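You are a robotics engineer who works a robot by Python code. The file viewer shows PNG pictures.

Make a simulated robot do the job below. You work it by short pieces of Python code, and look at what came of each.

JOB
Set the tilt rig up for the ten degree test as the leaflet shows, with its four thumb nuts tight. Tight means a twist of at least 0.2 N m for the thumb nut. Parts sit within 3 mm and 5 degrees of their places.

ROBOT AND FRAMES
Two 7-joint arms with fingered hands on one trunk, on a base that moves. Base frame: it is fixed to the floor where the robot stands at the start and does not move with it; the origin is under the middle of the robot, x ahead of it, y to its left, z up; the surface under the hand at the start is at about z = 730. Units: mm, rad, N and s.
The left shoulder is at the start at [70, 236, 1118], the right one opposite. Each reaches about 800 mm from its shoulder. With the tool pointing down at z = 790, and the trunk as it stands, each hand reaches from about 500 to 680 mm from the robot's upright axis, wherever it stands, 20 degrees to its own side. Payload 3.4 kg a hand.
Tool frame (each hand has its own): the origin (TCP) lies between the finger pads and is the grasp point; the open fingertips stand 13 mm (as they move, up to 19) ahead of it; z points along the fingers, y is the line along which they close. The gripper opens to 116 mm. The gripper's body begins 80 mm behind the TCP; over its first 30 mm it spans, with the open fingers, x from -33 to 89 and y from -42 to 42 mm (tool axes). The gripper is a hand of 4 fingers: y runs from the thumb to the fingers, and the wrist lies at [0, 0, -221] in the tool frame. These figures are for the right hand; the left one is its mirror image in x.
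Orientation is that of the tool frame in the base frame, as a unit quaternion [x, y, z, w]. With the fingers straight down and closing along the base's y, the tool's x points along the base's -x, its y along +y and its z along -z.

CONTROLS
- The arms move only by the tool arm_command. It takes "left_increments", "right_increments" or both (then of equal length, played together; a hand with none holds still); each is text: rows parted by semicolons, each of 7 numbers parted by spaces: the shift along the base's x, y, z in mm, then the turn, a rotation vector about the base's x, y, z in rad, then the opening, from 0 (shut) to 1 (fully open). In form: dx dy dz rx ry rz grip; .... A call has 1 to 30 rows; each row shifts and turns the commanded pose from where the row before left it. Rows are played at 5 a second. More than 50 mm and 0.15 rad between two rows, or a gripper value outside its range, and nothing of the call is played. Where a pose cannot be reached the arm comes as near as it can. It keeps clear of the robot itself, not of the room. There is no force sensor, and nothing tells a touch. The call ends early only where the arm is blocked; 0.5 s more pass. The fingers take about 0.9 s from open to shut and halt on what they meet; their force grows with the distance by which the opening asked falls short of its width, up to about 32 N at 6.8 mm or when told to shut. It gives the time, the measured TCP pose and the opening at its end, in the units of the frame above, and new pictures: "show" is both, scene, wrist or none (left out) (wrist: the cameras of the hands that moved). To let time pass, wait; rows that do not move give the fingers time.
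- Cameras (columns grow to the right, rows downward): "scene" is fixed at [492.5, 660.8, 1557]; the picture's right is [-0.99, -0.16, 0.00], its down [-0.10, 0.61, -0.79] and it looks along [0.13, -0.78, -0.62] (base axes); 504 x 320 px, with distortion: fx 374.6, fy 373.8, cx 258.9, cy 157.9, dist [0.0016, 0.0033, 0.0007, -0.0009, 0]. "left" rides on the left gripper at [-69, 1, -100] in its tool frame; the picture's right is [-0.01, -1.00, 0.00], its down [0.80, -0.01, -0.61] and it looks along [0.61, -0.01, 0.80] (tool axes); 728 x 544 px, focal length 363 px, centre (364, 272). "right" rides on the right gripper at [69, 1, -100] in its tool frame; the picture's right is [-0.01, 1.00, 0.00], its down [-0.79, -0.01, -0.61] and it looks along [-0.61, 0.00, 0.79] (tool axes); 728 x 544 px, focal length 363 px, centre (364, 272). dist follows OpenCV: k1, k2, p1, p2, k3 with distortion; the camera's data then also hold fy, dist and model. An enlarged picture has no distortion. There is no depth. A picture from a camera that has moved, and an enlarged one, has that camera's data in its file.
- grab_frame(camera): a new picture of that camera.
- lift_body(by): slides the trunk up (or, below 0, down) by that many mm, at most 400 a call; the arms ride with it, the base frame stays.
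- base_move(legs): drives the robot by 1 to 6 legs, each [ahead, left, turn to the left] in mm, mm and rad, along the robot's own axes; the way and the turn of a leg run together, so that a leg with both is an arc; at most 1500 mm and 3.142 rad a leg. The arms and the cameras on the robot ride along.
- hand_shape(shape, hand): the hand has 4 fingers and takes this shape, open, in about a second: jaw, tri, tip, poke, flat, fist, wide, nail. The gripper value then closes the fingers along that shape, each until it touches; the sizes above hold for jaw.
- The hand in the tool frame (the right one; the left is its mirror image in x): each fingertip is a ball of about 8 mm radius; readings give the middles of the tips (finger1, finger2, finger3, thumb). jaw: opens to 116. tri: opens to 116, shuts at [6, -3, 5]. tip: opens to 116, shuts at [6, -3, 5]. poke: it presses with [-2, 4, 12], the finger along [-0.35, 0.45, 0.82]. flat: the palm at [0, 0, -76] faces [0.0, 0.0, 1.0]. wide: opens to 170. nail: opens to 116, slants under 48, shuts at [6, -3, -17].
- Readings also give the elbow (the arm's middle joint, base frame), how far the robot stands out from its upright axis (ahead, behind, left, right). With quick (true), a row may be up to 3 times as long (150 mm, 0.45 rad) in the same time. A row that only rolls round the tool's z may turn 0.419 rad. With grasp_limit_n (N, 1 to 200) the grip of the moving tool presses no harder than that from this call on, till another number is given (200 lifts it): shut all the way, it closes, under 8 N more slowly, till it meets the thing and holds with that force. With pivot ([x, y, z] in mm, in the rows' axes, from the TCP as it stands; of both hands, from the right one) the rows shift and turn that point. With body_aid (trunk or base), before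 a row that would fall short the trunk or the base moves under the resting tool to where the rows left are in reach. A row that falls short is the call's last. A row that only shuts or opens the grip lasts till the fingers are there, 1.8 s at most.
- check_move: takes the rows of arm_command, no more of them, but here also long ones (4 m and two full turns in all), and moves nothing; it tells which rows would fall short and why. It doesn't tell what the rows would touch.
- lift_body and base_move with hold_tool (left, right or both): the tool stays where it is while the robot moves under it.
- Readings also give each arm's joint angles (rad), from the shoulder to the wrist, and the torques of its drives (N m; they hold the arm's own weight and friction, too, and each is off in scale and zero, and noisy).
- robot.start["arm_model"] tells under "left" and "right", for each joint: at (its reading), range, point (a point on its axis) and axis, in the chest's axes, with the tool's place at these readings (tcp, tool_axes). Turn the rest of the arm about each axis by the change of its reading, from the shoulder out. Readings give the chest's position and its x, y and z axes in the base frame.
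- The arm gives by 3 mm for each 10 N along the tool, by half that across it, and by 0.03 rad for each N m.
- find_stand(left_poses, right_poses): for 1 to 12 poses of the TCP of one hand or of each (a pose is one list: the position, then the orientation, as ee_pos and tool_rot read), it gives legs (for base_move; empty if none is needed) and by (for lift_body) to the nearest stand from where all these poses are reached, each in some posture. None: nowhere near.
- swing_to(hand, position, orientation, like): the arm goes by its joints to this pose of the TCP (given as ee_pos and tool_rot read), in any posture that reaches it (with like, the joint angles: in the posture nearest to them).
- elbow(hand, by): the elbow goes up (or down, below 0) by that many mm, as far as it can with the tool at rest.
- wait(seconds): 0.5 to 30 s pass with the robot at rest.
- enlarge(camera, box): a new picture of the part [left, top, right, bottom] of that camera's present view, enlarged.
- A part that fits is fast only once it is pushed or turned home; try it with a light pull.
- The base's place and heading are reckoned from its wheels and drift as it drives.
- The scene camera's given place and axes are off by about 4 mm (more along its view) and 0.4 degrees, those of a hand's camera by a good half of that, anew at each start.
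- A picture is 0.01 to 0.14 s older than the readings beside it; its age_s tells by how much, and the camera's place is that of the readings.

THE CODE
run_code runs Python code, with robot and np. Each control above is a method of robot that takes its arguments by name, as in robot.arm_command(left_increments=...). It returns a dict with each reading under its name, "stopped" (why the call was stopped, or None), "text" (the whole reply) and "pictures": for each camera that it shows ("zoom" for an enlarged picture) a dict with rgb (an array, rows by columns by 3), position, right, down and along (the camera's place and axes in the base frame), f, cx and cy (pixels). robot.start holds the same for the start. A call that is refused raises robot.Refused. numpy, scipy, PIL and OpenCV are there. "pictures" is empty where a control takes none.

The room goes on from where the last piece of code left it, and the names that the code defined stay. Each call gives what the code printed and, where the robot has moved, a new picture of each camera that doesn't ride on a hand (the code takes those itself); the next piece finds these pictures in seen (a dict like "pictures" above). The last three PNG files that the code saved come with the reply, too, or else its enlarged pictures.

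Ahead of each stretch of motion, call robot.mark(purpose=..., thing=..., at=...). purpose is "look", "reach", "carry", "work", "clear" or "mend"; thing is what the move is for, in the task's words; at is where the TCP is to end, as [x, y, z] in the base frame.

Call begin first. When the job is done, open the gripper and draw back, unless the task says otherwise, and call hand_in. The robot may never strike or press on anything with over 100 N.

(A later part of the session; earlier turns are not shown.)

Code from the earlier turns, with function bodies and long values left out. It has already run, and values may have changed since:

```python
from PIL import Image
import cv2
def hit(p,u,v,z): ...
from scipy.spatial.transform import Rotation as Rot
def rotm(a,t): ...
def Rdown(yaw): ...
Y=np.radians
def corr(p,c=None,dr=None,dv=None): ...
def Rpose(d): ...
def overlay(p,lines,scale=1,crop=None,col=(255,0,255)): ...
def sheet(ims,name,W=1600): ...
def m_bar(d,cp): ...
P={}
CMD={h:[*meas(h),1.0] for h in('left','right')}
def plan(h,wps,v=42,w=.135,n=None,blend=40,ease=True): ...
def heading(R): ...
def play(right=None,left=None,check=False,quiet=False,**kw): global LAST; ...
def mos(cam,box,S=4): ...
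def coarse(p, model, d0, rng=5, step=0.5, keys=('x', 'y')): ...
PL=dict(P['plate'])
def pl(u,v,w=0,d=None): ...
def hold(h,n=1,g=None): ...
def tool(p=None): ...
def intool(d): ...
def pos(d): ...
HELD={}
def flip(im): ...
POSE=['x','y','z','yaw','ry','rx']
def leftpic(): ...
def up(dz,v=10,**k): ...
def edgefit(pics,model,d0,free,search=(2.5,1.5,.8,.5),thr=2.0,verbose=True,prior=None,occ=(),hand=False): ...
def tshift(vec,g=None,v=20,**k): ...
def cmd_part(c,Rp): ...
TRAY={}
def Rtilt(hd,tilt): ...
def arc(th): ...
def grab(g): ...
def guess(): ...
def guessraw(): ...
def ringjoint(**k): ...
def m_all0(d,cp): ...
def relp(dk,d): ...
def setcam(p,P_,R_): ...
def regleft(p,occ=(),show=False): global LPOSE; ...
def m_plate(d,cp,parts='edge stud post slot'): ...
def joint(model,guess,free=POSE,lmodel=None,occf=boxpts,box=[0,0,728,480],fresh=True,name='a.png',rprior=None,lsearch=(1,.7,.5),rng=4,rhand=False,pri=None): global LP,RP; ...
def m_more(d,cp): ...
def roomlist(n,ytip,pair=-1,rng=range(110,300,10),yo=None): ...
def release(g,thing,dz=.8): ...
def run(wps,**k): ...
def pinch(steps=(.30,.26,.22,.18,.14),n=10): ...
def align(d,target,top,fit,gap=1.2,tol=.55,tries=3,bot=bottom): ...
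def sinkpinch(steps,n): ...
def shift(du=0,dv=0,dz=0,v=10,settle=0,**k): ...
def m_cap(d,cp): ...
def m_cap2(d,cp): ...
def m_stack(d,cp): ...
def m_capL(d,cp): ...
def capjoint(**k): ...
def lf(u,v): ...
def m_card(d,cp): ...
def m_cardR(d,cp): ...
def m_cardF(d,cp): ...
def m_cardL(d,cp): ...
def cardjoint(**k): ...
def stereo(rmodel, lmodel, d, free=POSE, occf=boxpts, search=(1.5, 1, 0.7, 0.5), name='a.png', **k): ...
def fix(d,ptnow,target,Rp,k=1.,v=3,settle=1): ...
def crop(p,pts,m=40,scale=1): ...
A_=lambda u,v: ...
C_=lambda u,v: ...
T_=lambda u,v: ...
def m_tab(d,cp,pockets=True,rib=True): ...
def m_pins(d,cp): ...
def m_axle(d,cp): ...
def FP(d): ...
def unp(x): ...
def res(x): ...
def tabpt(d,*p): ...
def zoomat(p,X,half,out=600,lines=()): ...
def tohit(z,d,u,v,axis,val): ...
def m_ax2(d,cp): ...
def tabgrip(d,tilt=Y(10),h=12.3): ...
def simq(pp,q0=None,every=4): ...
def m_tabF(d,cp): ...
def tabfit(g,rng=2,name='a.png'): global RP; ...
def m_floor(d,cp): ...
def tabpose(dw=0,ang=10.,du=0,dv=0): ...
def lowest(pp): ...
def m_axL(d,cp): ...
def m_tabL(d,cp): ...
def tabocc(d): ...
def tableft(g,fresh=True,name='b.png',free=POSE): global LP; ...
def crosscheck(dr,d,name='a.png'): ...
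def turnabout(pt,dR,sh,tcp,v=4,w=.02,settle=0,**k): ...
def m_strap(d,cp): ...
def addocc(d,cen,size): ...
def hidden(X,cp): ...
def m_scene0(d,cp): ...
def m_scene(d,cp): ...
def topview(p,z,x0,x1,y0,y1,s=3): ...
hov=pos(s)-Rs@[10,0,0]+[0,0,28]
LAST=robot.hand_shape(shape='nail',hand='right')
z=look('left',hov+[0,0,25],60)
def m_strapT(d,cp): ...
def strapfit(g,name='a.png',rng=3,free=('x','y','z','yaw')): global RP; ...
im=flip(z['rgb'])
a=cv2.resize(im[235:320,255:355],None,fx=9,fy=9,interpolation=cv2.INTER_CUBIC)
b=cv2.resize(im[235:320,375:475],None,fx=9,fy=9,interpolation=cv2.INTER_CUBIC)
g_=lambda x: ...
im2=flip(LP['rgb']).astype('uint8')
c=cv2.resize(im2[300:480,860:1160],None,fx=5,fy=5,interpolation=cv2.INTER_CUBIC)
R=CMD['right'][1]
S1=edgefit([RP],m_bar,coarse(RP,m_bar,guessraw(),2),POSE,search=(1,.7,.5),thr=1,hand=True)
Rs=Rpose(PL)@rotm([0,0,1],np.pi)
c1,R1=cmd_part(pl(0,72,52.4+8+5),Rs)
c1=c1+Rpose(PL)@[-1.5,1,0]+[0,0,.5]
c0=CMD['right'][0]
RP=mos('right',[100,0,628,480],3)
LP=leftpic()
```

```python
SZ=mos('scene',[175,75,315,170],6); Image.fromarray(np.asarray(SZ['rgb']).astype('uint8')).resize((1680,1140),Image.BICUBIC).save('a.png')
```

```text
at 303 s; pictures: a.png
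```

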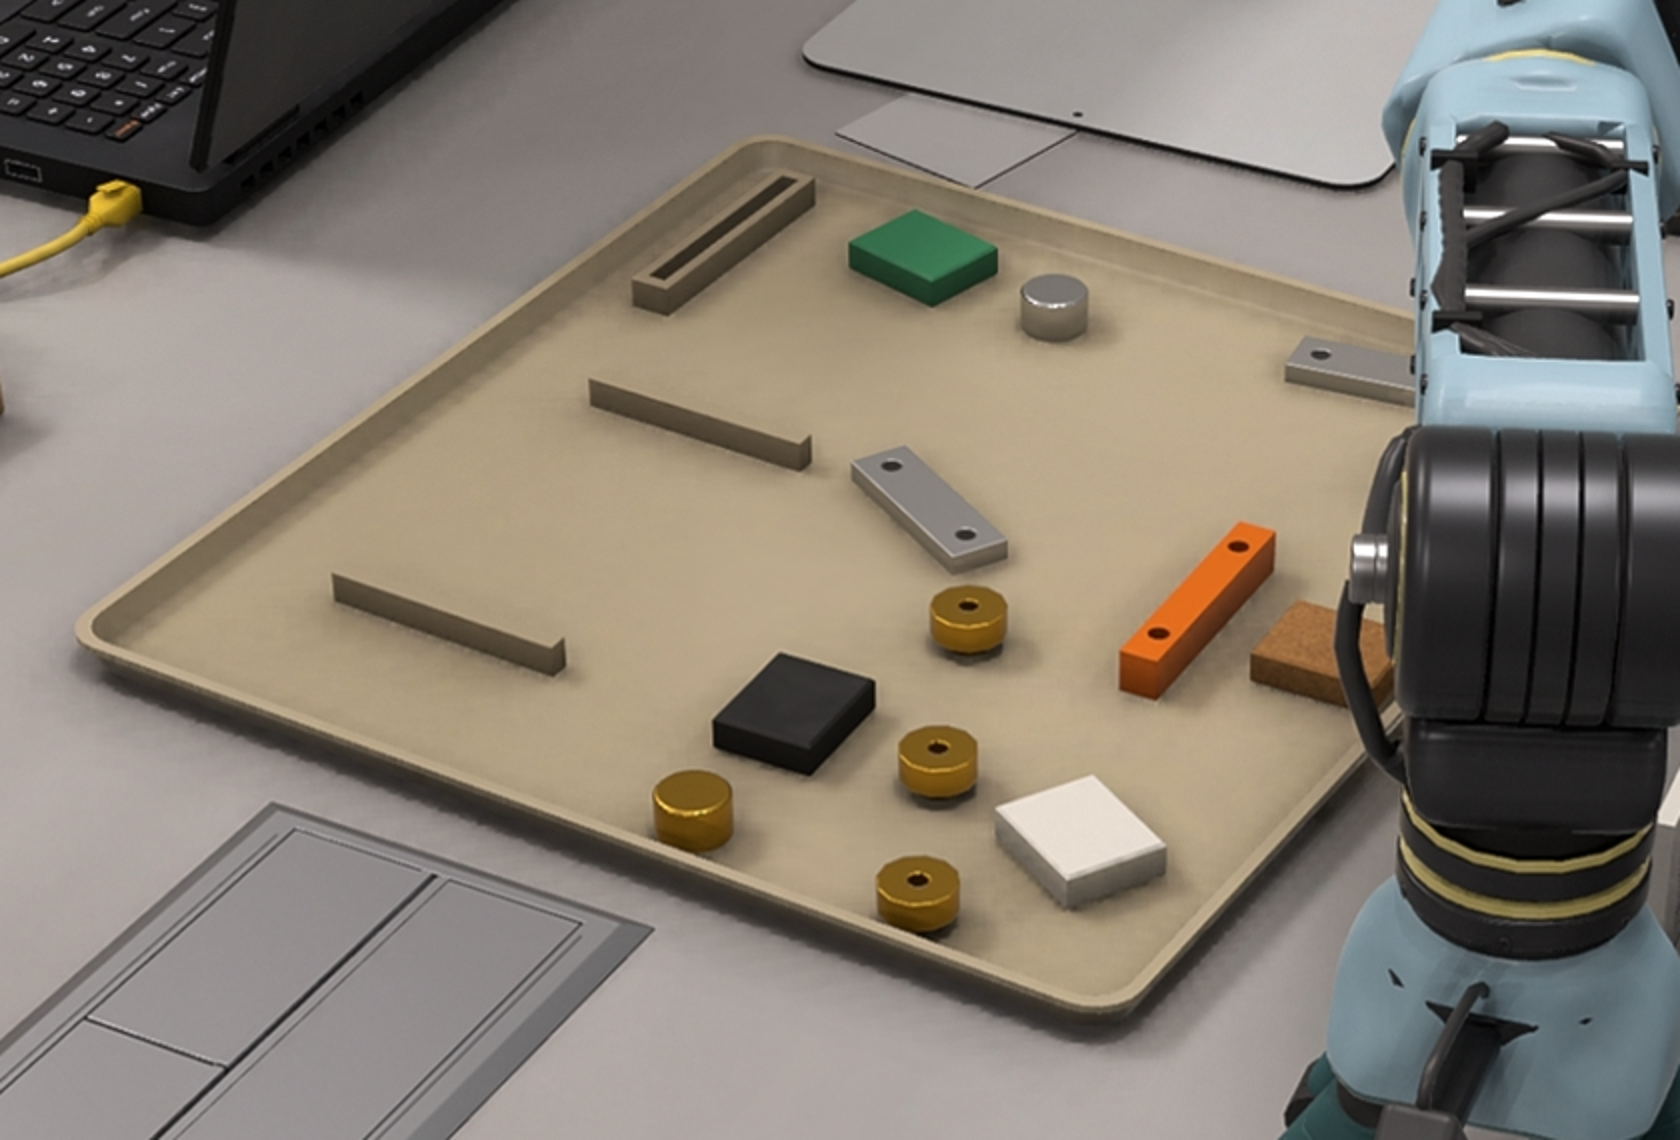

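```python
qs=corr(SZ); H_=lambda u,v,z:hit(qs,u/2,v/2,z)
a,b=H_(892,466,740.7),H_(966,534,740.7); print(a,b,np.linalg.norm(a-b))
for n,(u,v) in dict(n1=(969,605),n2=(939,747),n3=(918,879)).items(): print(n,H_(u,v,747),pos(P[n]))
print('orange',H_(1239,546,748),H_(1158,633,748),pos(P['orange']))
print('batten1',H_(589,379,742.7),H_(803,446,742.7),H_(811,434,742.7),'batten2',H_(332,573,742.7),H_(557,651,742.7),H_(565,638,742.7))
print('green',H_(923,246,744.7),'steel',H_(1054,291,747),'s2 hole',H_(1321,354,740.7),tabpt(P['s2'],-26,0,0))
```

```text
[ 743.07 -645.97  740.7 ] [ 709.72 -607.09  740.7 ] 51.22338140341097
n1 [ 699.02 -554.42  747.  ] [ 699.84 -554.55  746.95]
n2 [ 693.62 -472.27  747.  ] [ 694.35 -471.99  747.24]
n3 [ 686.95 -402.42  747.  ] [ 687.33 -401.73  747.22]
orange [ 615.85 -604.61  748.  ] [ 634.88 -547.46  748.  ] [ 627.05 -575.82  748.25]
batten1 [ 860.59 -681.76  742.7 ] [ 775.63 -650.32  742.7 ] [ 774.56 -658.74  742.7 ] batten2 [ 914.01 -542.24  742.7 ] [ 827.97 -510.    742.7 ] [ 827.31 -517.91  742.7 ]
green [ 760.68 -795.67  744.7 ] steel [ 706.13 -766.69  747.  ] s2 hole [ 605.14 -749.46  740.7 ] [ 606.73 -753.39  740.7 ]
at 303 s; pictures: none, as the robot has not moved
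```

```python
P['s1'].update(x=727.1,y=-627.4,yaw=np.arctan2(*(b-a)[[1,0]])); TRAY['s1']=TRAY['s2']
TILT=Y(-25)
def endgrip(d,hd,h): 
    R=Rtilt(hd,TILT); return pos(d)+[0,0,h]-R@[-19,0,5],R
s=P['s1']; hov,Rs=endgrip(s,s['yaw']+np.pi/2,24); c0=CMD['right'][0]
robot.mark(purpose='mend',thing='strap',at=list(map(float,hov-[0,0,25])))
w1=[(c0+[0,0,40],None,.3),(np.array([610,-380,845.]),Rtilt(Y(150),Y(-10)),.8)]; w2=[(hov+[-15,25,45],Rtilt(Y(208),TILT),.75),(hov,Rs,.72)]
ok=play(plan('right',w1+w2),check=True)
if ok:
    play(plan('right',w1,blend=25)); LAST=robot.hand_shape(shape='jaw',hand='right'); CMD['right'][2]=1.
    run(w2); RP=mos('right',[0,0,728,520],3); S1=edgefit([RP],m_bar,coarse(RP,m_bar,s,7),['x','y','z','yaw'],search=(2,1.2,.8,.5),thr=1,hand=True); print(intool(S1),LAST['right_fingertips'])
    sheet([overlay(RP,m_bar(S1,corr(RP)['position']),.7)],'a.png')
```

```text
21 rows: every row is in reach
right 
r t 305.5 pos [ 609.8 -382.9  843.5] err [-0.2 -2.9 -1.5] rot err [ 0.68 -2.76  5.71] hd 150.3 gap 93.3 q [ 1.11  0.94 -1.15  1.7   1.47 -1.58  0.34] chest [  94.7 -505.1 1119.7] 
11 rows: every row is in reach
right 
r t 310.1 pos [ 715.7 -635.2  778.1] err [0.07 2.04 0.84] rot err [ 3.52 -3.01 -0.3 ] hd 220.6 gap 83.9 q [ 1.02  1.12 -1.23  1.17  1.42 -1.76 -1.57] chest [  95.1 -505.8 1121.4] 
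{'x': 730.13, 'y': -630.13, 'z': 740.37, 'yaw': 2.2755} n 120 in 102 med 0.075
[-28.07  -2.84  27.46] [[18.8, 49.5, 4.9], [-19.5, 49.9, 5.9], [-19.2, -49.8, 4.2], [19.2, -50.4, 5.6]]
at 310 s; pictures: scene, a.png
```

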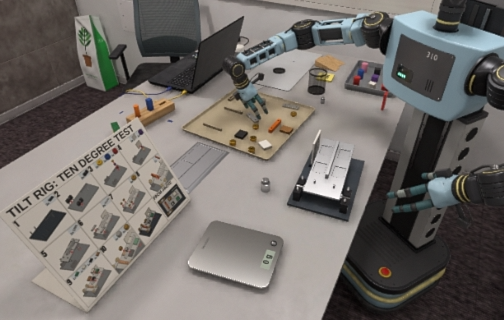

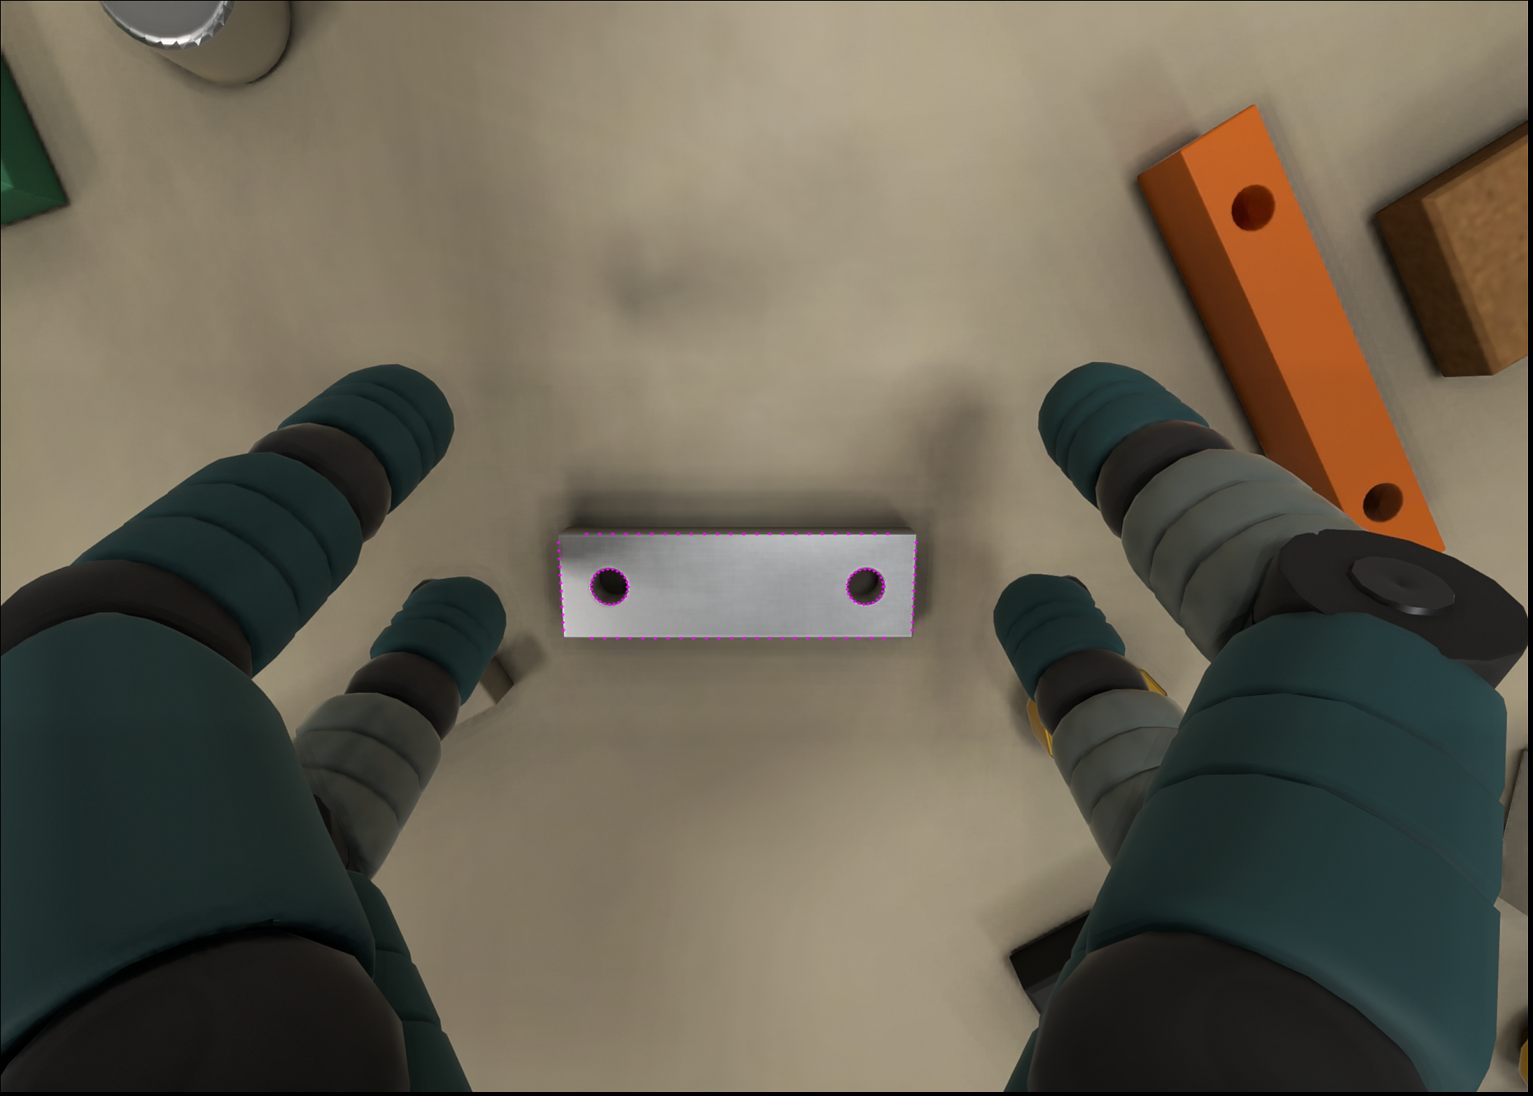

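```python
def tipoff(d,tip=(-19,0,5)):
    p_,R_=tool(); return pos(d)-(p_+R_@np.array(tip,float))     # world vector from the pinch's middle to the part's top centre
e=tipoff(S1)+[0,0,1.5]; print(e); c0=CMD['right'][0]
play(plan('right',[(c0+[e[0],e[1],e[2]+12],None,.70),(c0+e,None,.69)],v=12,blend=6))
def strapfit(g,name='a.png',rng=3,free=('x','y','z','yaw')):
    global RP
    RP=mos('right',[150,120,580,420],4); d=edgefit([RP],m_bar,coarse(RP,m_bar,g,rng),list(free),search=(1.2,.8,.5),thr=1,hand=True); p_,R_=tool()
    hd=Rdown(np.arctan2(R_[1,0],R_[0,0])); print('off (across, along, down)',hd.T@tipoff(d),'rx ry',round(d['rx'],3),round(d['ry'],3),LAST['right_fingertips']); sheet([overlay(RP,m_bar(d,corr(RP)['position']),.8)],name); return d
S1=strapfit(S1)
```

```text
[  0.98  -2.87 -22.7 ]
r t 311.3 pos [ 717.1 -639.6  754.5] err [ 0.48  0.5  -0.06] rot err [ 3.1  -0.63  2.06] hd 220.8 gap 81.3 q [ 0.98  1.1  -1.23  1.12  1.41 -1.72 -1.59] chest [  95.1 -505.8 1121.4] 
{'x': 728.96, 'y': -628.14, 'z': 740.67, 'yaw': 2.2771} n 120 in 89 med 0.070
off (across, along, down) [-0.79  0.29  1.77] rx ry 0 0 [[19.3, 47.6, 5.3], [-20.0, 48.0, 4.4], [-19.3, -48.1, 4.7], [19.0, -48.1, 5.0]]
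at 311 s; pictures: scene, a.png
```

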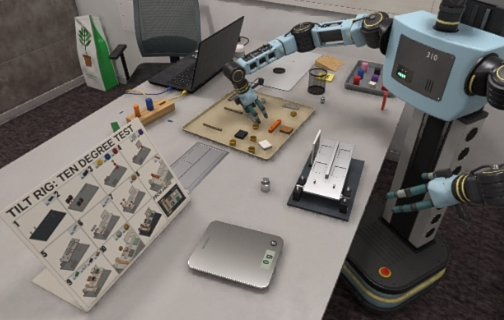

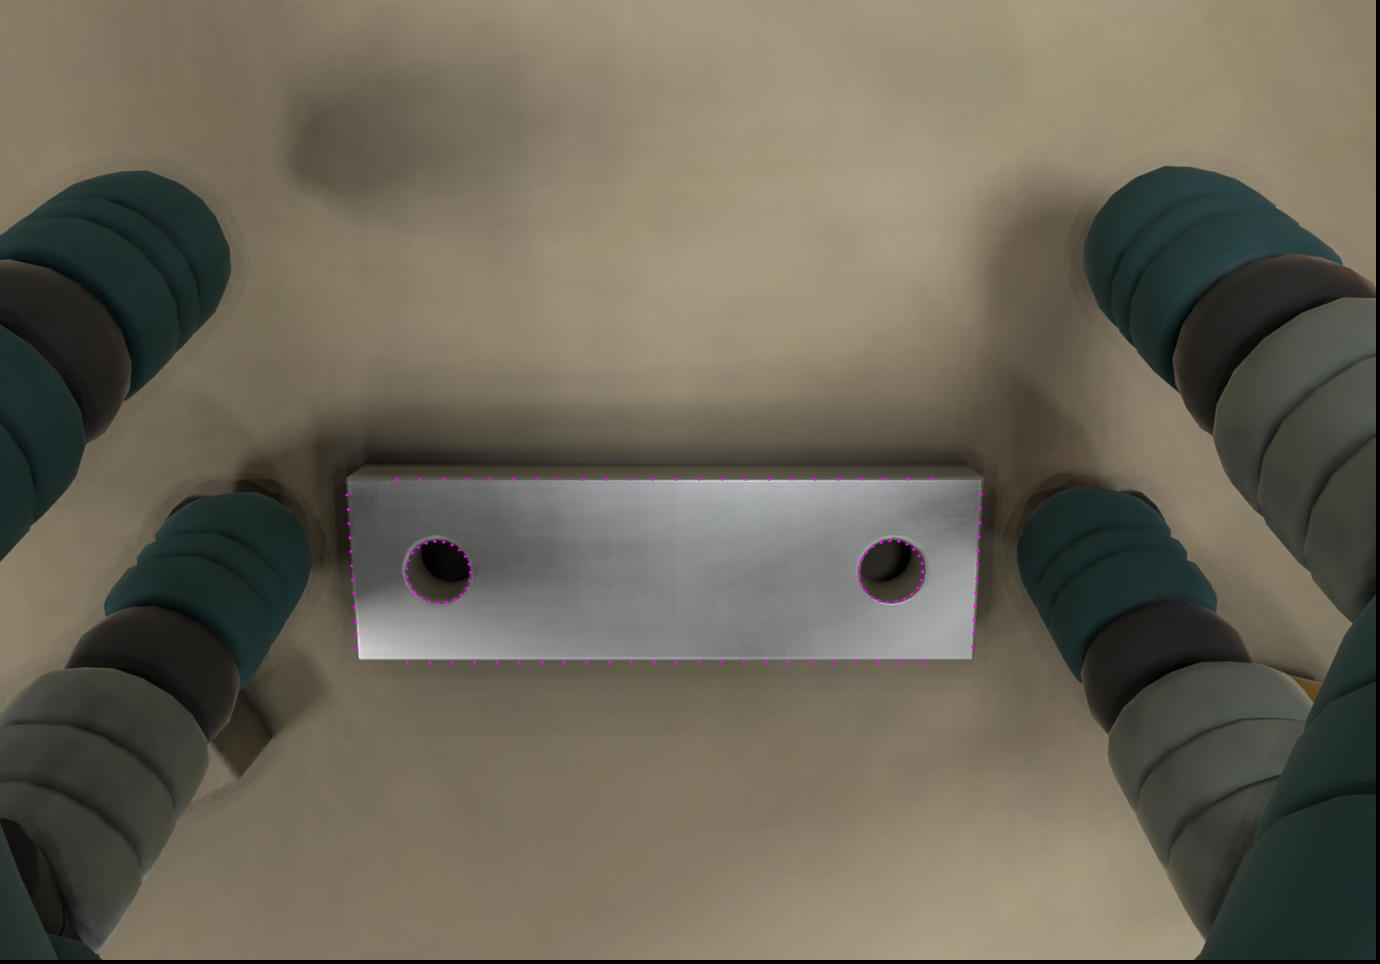

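```python
def m_ball(d,cp):
    c=pos(d); rf=pos(d.get('ref',d)); v=cp-rf; D=np.linalg.norm(v); v/=D; a=d['dir']-v*(d['dir']@v); a/=np.linalg.norm(a); b=np.cross(v,a); t=np.linspace(-d['arc'],d['arc'],30)[:,None]; r=d['r']
    return [c+r*(v*r/D+np.sqrt(1-(r/D)**2)*(a*np.cos(t)+b*np.sin(t)))]
def balls(idx=(1,2),p=None,arc=1.2,show=None):
    p=p or RP; p_,R_=tool(); T=np.array(LAST['right_fingertips']); out=[]; L=[]
    for i in idx:
        t=T[i].copy(); t[0]=19*np.sign(t[0]); c=p_+R_@t; q=corr(p); v=(c-q['position']); v/=np.linalg.norm(v)
        dr=R_@[0,-np.sign(t[1])*.55,.83]; e1=np.cross(v,R_[:,0]); e1/=np.linalg.norm(e1); e2=np.cross(v,e1)
        def m(d,cp): 
            cc=c+e1*d['a']+e2*d['b']; return m_ball(dict(x=cc[0],y=cc[1],z=cc[2],ref=dict(x=c[0],y=c[1],z=c[2]),dir=dr,arc=arc,r=d['r']),cp)
        d=edgefit([p],m,dict(a=0,b=0,r=8.),['a','b'],search=(2,1.2,.6),thr=1,verbose=False); out.append(c+e1*d['a']+e2*d['b']); L+=m(d,q['position'])
    if show: sheet([overlay(p,L,1,60)],show)
    return np.array(out)
B=balls((0,1,2,3),show='a.png'); p_,R_=tool(); print((B-p_)@R_); hd=Rdown(np.arctan2(R_[1,0],R_[0,0])); print(hd.T@(pos(S1)-B[1:3].mean(0)))
```

```text
[[ 19.52  48.52   5.14]
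 [-17.7   48.42   5.35]
 [-17.93 -48.1    5.64]
 [ 19.69 -48.27   5.25]]
[-2.07  0.13  1.82]
at 311 s; pictures: a.png
```

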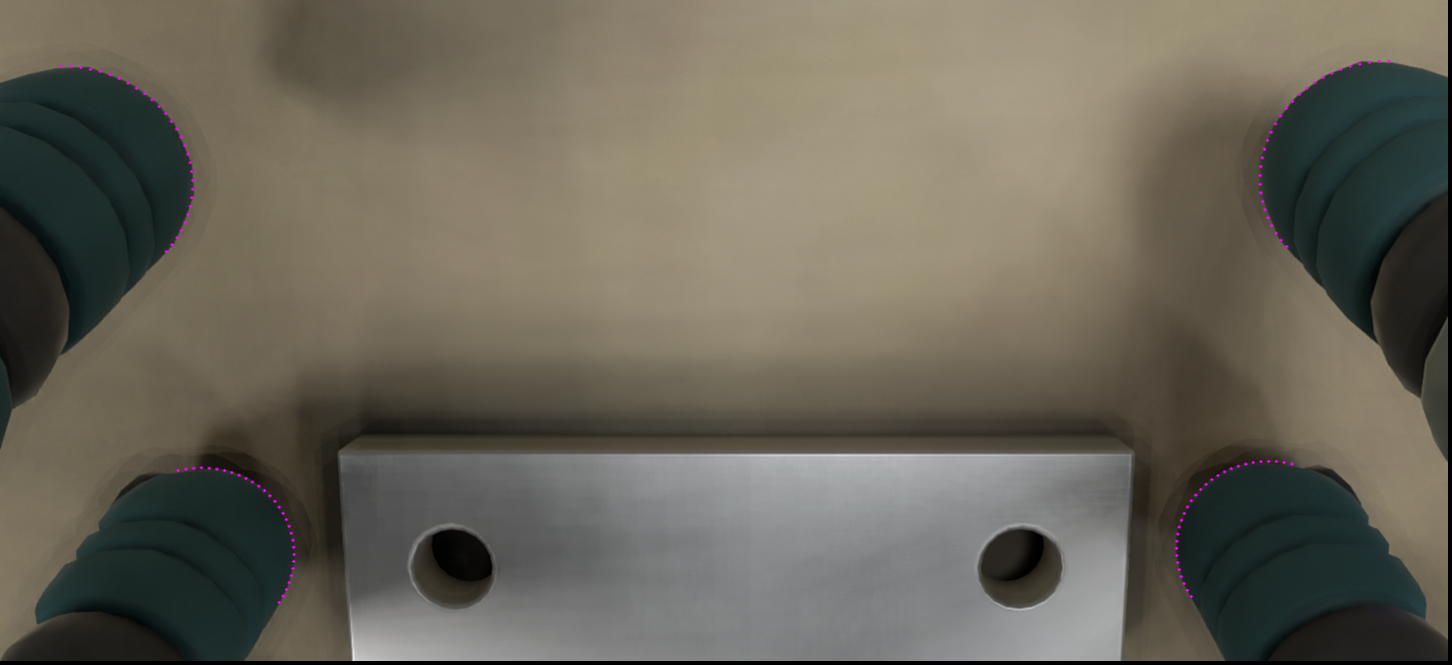

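```python
c0=CMD['right'][0]+hd@[-1.8,.1,0]; R=CMD['right'][1]
play([[c0-[0,0,dz],R,x] for x,dz in[(.69,.3),(.69,1.2),(.69,3),(.69,4.5),(.69,5.3)]])
def ballrel(d,idx=(1,2)):
    B=balls(idx); p_,R_=tool(); hd=Rdown(np.arctan2(R_[1,0],R_[0,0])); print('top centre from balls (across, along, down)',hd.T@(pos(d)-B.mean(0)),'balls in tool',((B-p_)@R_).ravel())
S1=strapfit(S1); ballrel(S1)
```

```text
r t 312.7 pos [ 717.2 -639.1  752.8] err [-0.71 -0.25  3.54] rot err [  1.63 -10.42  -1.55] hd 220.4 gap 80.3 q [ 0.98  1.08 -1.24  1.1   1.4  -1.71 -1.6 ] chest [  92.4 -504.6 1121.2] 
{'x': 727.74, 'y': -629.14, 'z': 741.01, 'yaw': 2.2741} n 120 in 85 med 0.079
off (across, along, down) [ 0.53 -0.45  0.06] rx ry 0 0 [[19.3, 47.6, 5.3], [-19.3, 49.4, 4.8], [-19.6, -47.8, 4.0], [19.0, -48.1, 5.0]]
top centre from balls (across, along, down) [-0.33 -0.92  0.36] balls in tool [-18.56  49.29   5.24 -17.64 -48.35   4.92]
at 313 s; pictures: scene, a.png
```

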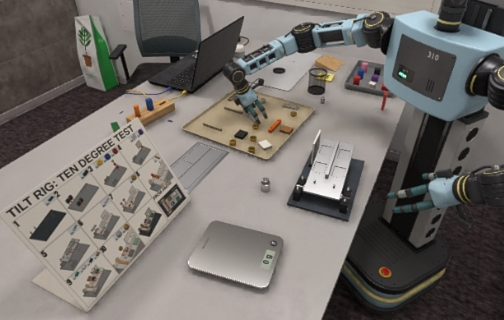

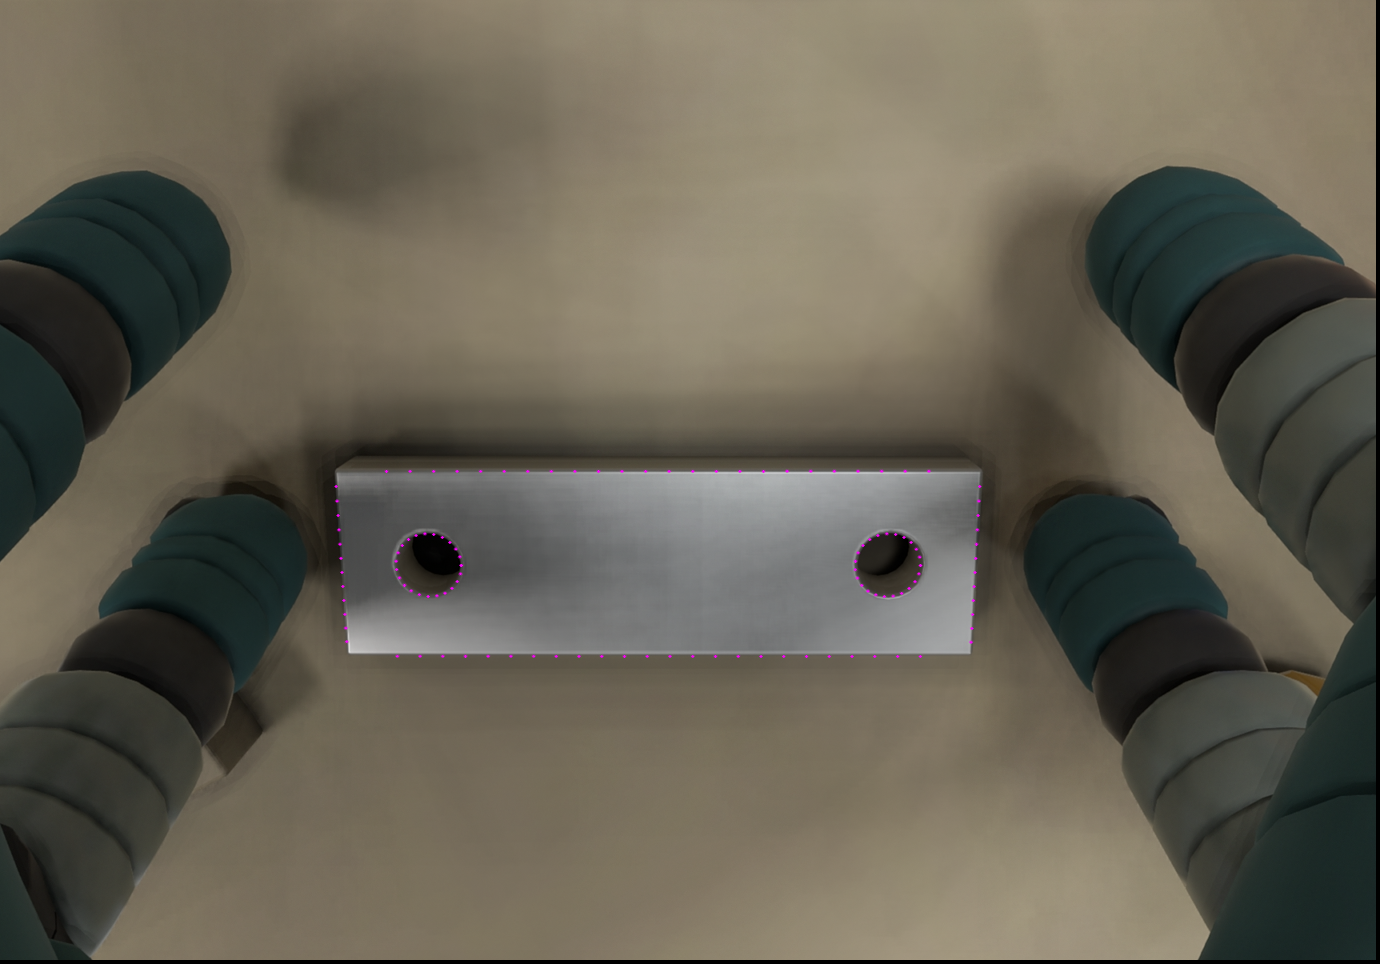

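```python
c0=CMD['right'][0]; R=CMD['right'][1]
play([[c0+hd@[0,-.4,0],R,x] for x in(.65,.61,.57,.52,.48)],grasp_limit_n=14)
S1=strapfit(S1,free=POSE,name='b.png'); ballrel(S1); grab(S1)
robot.mark(purpose='carry',thing='strap',at=list(map(float,pl(0,-89,52))))
up(9,v=4.5); S1=strapfit(guessraw(),free=POSE); ballrel(S1); print(intool(S1),HELD['t'])
```

```text
r t 315.6 pos [ 719.  -636.9  752.6] err [0.83 2.26 3.34] rot err [  8.21 -10.07  -0.78] hd 220.6 gap 58.0 q [ 0.98  1.08 -1.23  1.09  1.4  -1.71 -1.61] chest [  92.4 -506.2 1123. ] 
{'x': 729.39, 'y': -629.96, 'z': 740.47, 'yaw': 2.2772, 'ry': -0.008, 'rx': 0.0571} n 99 in 90 med 0.027
off (across, along, down) [ 1.85 -0.2   0.11] rx ry 0.057 -0.008 [[18.6, 34.8, 5.1], [-18.7, 40.9, 4.6], [-18.7, -42.2, 3.7], [18.6, -36.5, 4.7]]
top centre from balls (across, along, down) [ 0.99 -0.15  0.6 ] balls in tool [-18.17  41.82   4.97 -17.86 -41.92   4.84]
r t 316.8 pos [ 717.8 -638.6  760.8] err [-0.37  0.56  2.54] rot err [ 5.01 -4.54  3.51] hd 220.8 gap 53.2 q [ 0.99  1.09 -1.23  1.11  1.41 -1.73 -1.6 ] chest [  93.  -504.3 1122.2] 
{'x': 727.99, 'y': -633.08, 'z': 746.8, 'yaw': 2.2804, 'ry': -0.0015, 'rx': 0.1695} n 62 in 59 med 0.014
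off (across, along, down) [ 3.52 -0.93  0.82] rx ry 0.17 -0.001 [[18.7, 35.7, 5.2], [-18.9, 32.8, 4.9], [-18.9, -32.8, 4.9], [18.6, -36.5, 4.7]]
top centre from balls (across, along, down) [ 1.91 -0.85  0.53] balls in tool [-17.7   33.15   5.94 -17.61 -33.32   5.94]
[-16.13  -0.93   7.21] [-17.36  -0.2    5.86]
at 317 s; pictures: scene, b.png, a.png
```

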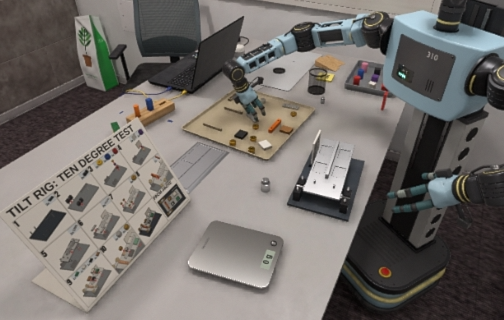

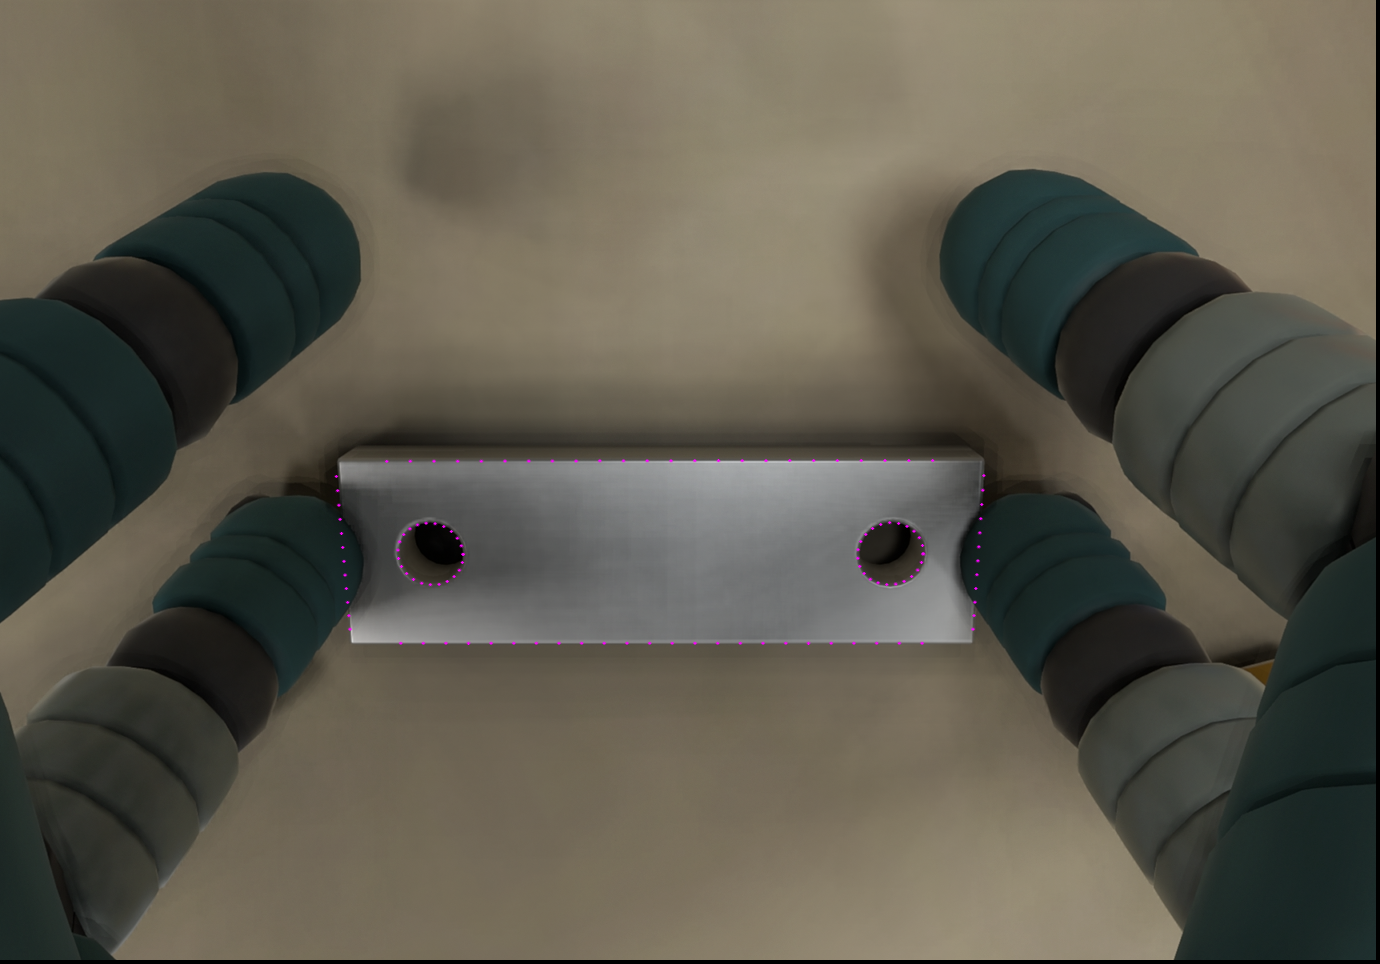

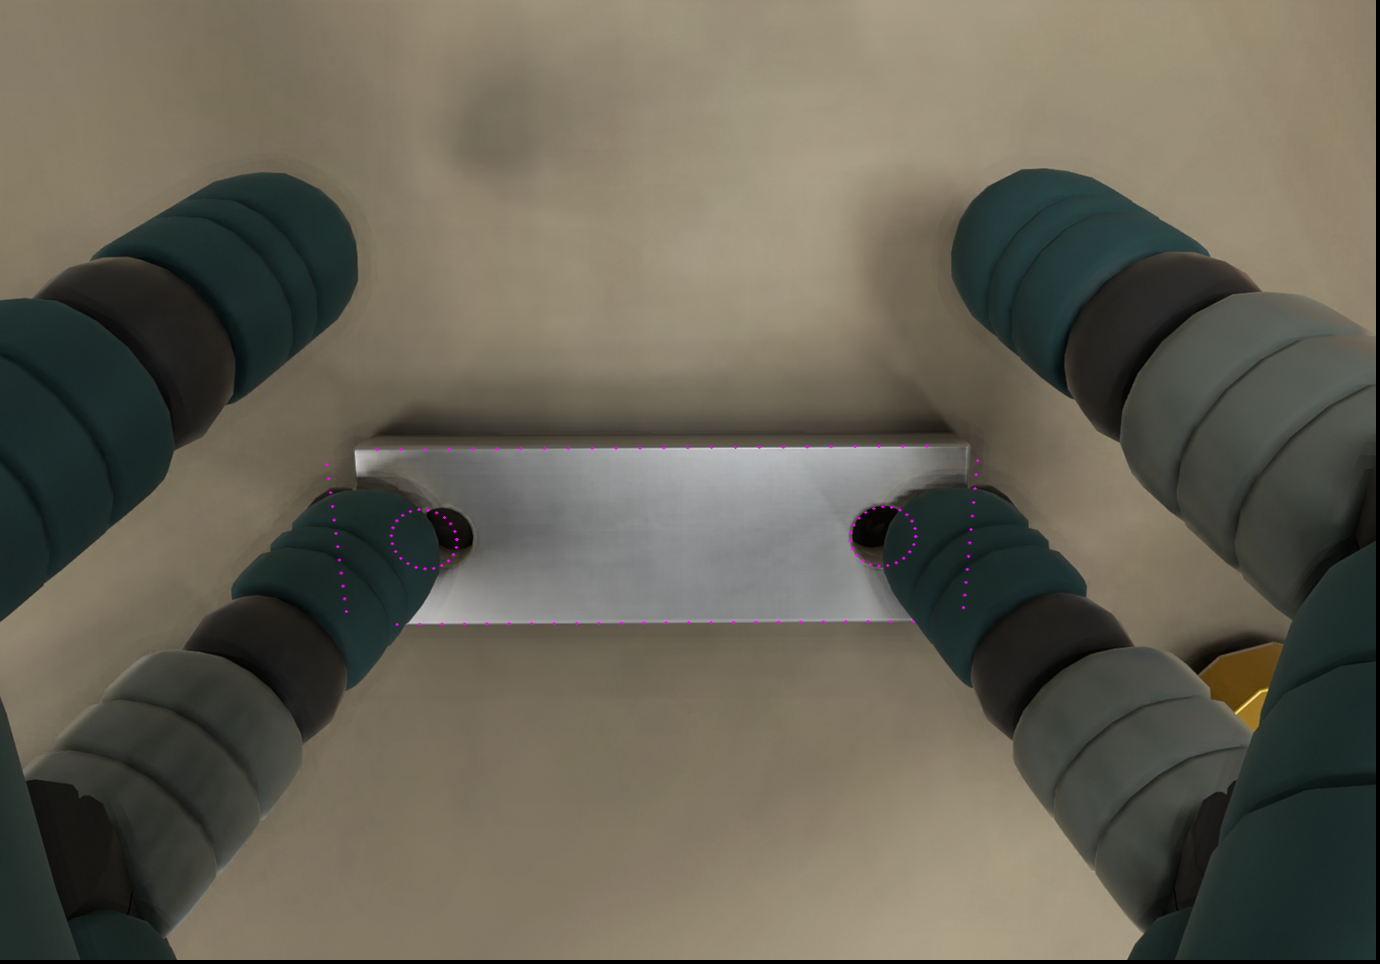

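```python
s=dict(P['s1'],x=729.,y=-629.6,yaw=2.277); P['s1']=s; Rs=Rdown(s['yaw']); hov=pos(s)+[0,0,5]
robot.mark(purpose='mend',thing='strap',at=list(map(float,pos(s)-[0,0,11])))
c0=CMD['right'][0]; R=CMD['right'][1]
play([[c0,R,.68]]+plan('right',[(c0+[0,0,14],None,.75),(pos(s)+[0,0,42],Rtilt(Y(175),Y(-10)),1.)],blend=10),grasp_limit_n=14)
LAST=robot.hand_shape(shape='nail',hand='right'); CMD['right'][2]=1.
run([(pos(s)+[0,0,22],Rs,.34),(hov,Rs,.28)],v=12,blend=8)
def strapfit(g,name='a.png',rng=3,free=('x','y','z','yaw'),box=[200,140,530,470],show=True):
    global RP
    RP=mos('right',box,4); d=edgefit([RP],m_bar,coarse(RP,m_bar,g,rng),list(free),search=(1.2,.8,.5),thr=1,hand=True,prior=dict(rx=.05,ry=.05)); p_,R_=tool()
    print('in tool',intool(d),Rot.from_matrix(R_.T@Rpose(d)@rotm([1,0,0],np.pi)).as_rotvec()*1e3,LAST['right_fingertips'])
    if show: sheet([overlay(RP,m_bar(d,corr(RP)['position']),.8)],name)
    return d
S1=strapfit(s,rng=6)
```

```text
r t 320.1 pos [ 728.7 -630.   781.5] err [-0.3 -0.4 -1.2] rot err [-1.7  -4.02  1.01] hd 175.0 gap 115.9 q [ 0.93  1.35 -1.17  1.37  1.6  -1.44 -0.81] chest [  93.9 -505.5 1119.4] 
9 rows: every row is in reach
right 
r t 323.3 pos [ 729.7 -630.3  744.5] err [ 0.7 -0.7 -1.2] rot err [-1.82  0.84 -0.08] hd 130.5 gap 30.6 q [ 0.82  1.41 -1.19  1.52  1.47 -1.2   0.09] chest [  93.8 -505.5 1119.4] 
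{'x': 728.69, 'y': -628.85, 'z': 739.54, 'yaw': 2.2833} n 108 in 83 med 0.037
in tool [2.12 0.83 4.72] [-3.59  1.03 -5.14] [[18.9, 22.6, -16.9], [-19.3, 23.1, -17.0], [-18.3, -23.2, -16.5], [19.6, -24.1, -16.1]]
at 323 s; pictures: scene, a.png
```

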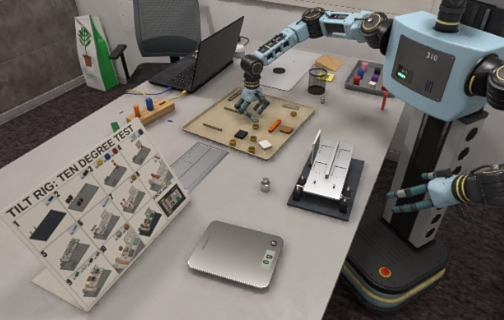

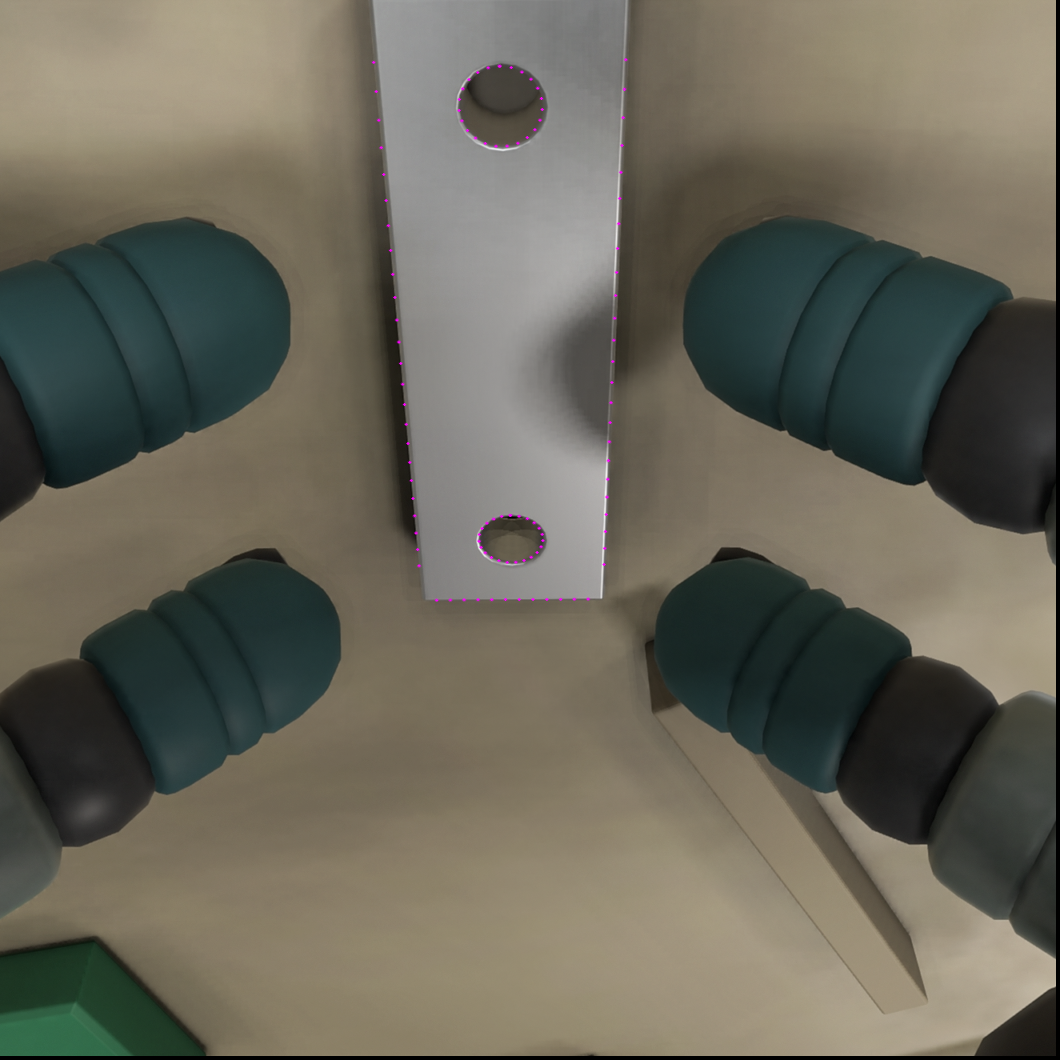

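```python
tshift(intool(S1)-[0,0,-11.1],g=.24,v=7); S1=strapfit(S1,box=[200,100,530,470])
```

```text
r t 324.6 pos [ 727.7 -629.8  731.3] err [-0.55 -2.35  1.42] rot err [-1.82  0.84 -0.08] hd 130.5 gap 28.0 q [ 0.8   1.38 -1.2   1.5   1.46 -1.17  0.09] chest [  93.8 -505.5 1119.4] 
{'x': 728.24, 'y': -629.29, 'z': 740.38, 'yaw': 2.2813} n 120 in 98 med 0.036
in tool [-0.04  0.55 -9.8 ] [-3.79  1.09 -4.34] [[19.3, 21.5, -17.0], [-18.6, 22.2, -17.8], [-19.1, -22.1, -16.9], [18.7, -21.9, -18.3]]
at 325 s; pictures: scene, a.png
```

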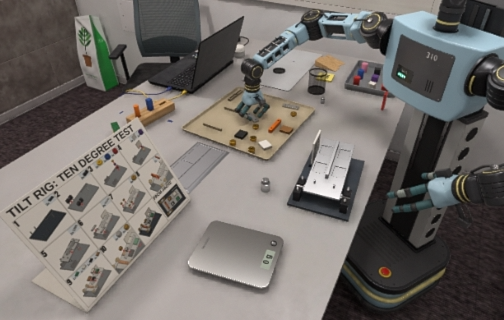

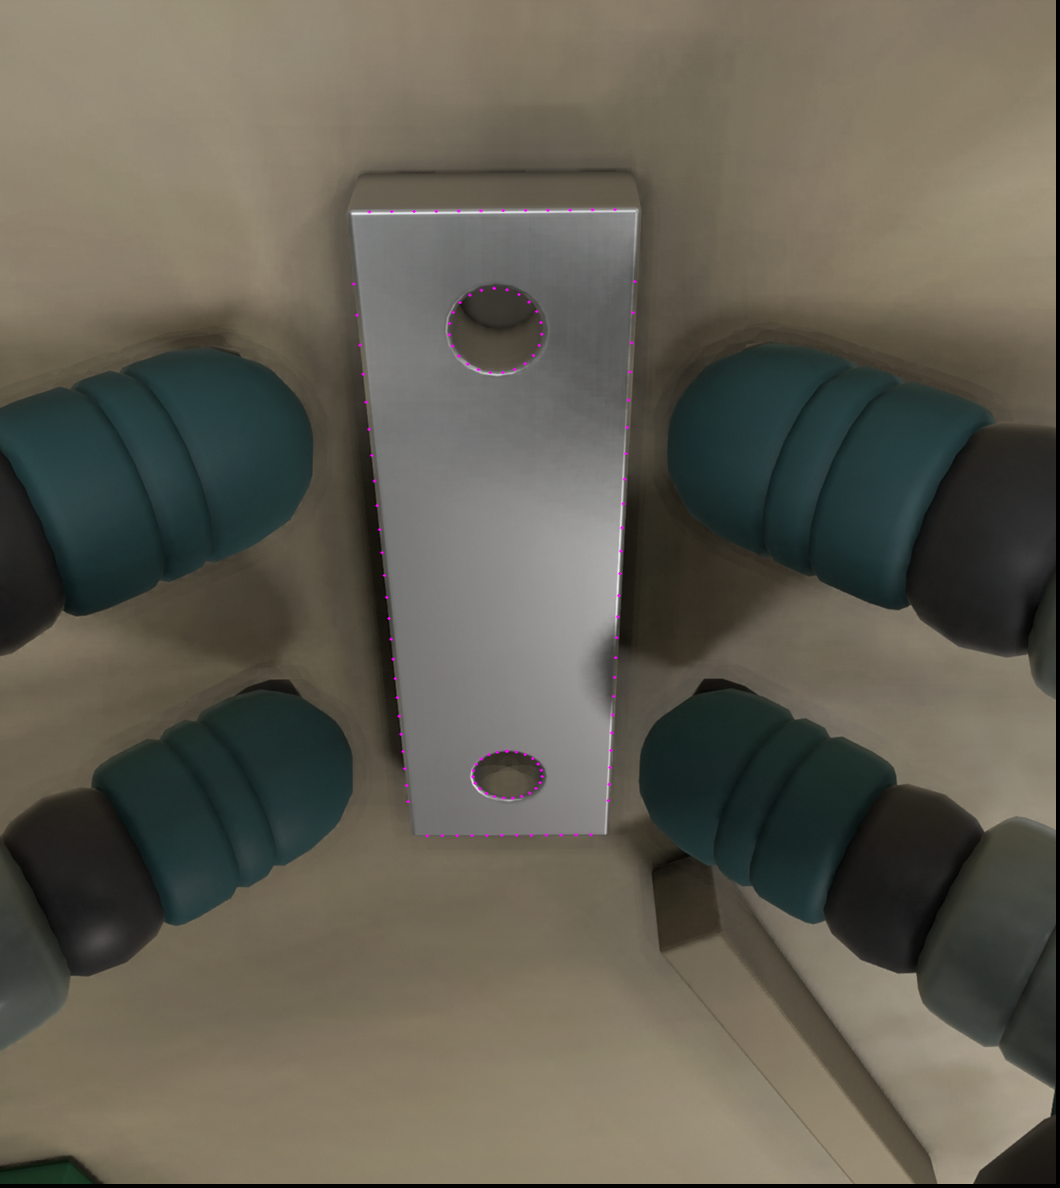

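```python
c0=CMD['right'][0]+CMD['right'][1]@[0,.4,1.9]; R=CMD['right'][1]
play([[c0,R,.22],[c0,R,.22],[c0,R,0.]],grasp_limit_n=7); S1=strapfit(S1,box=[200,100,530,470],free=POSE); grab(S1)
```

```text
r t 326.1 pos [ 728.3 -629.1  730.2] err [-0.26 -1.91  2.22] rot err [-2.65 -0.98 -0.08] hd 130.5 gap 13.7 q [ 0.8   1.38 -1.2   1.49  1.46 -1.17  0.09] chest [  93.6 -505.9 1119.3] 
{'x': 728.71, 'y': -629.06, 'z': 741.73, 'yaw': 2.2796, 'ry': -0.0097, 'rx': -0.0018} n 77 in 68 med 0.048
in tool [ -0.13  -0.09 -11.47] [-3.55 10.58 -3.2 ] [[18.9, 14.2, -17.7], [-18.9, 13.5, -18.4], [-19.9, -13.2, -18.2], [18.9, -14.2, -18.2]]
at 326 s; pictures: scene, a.png
```

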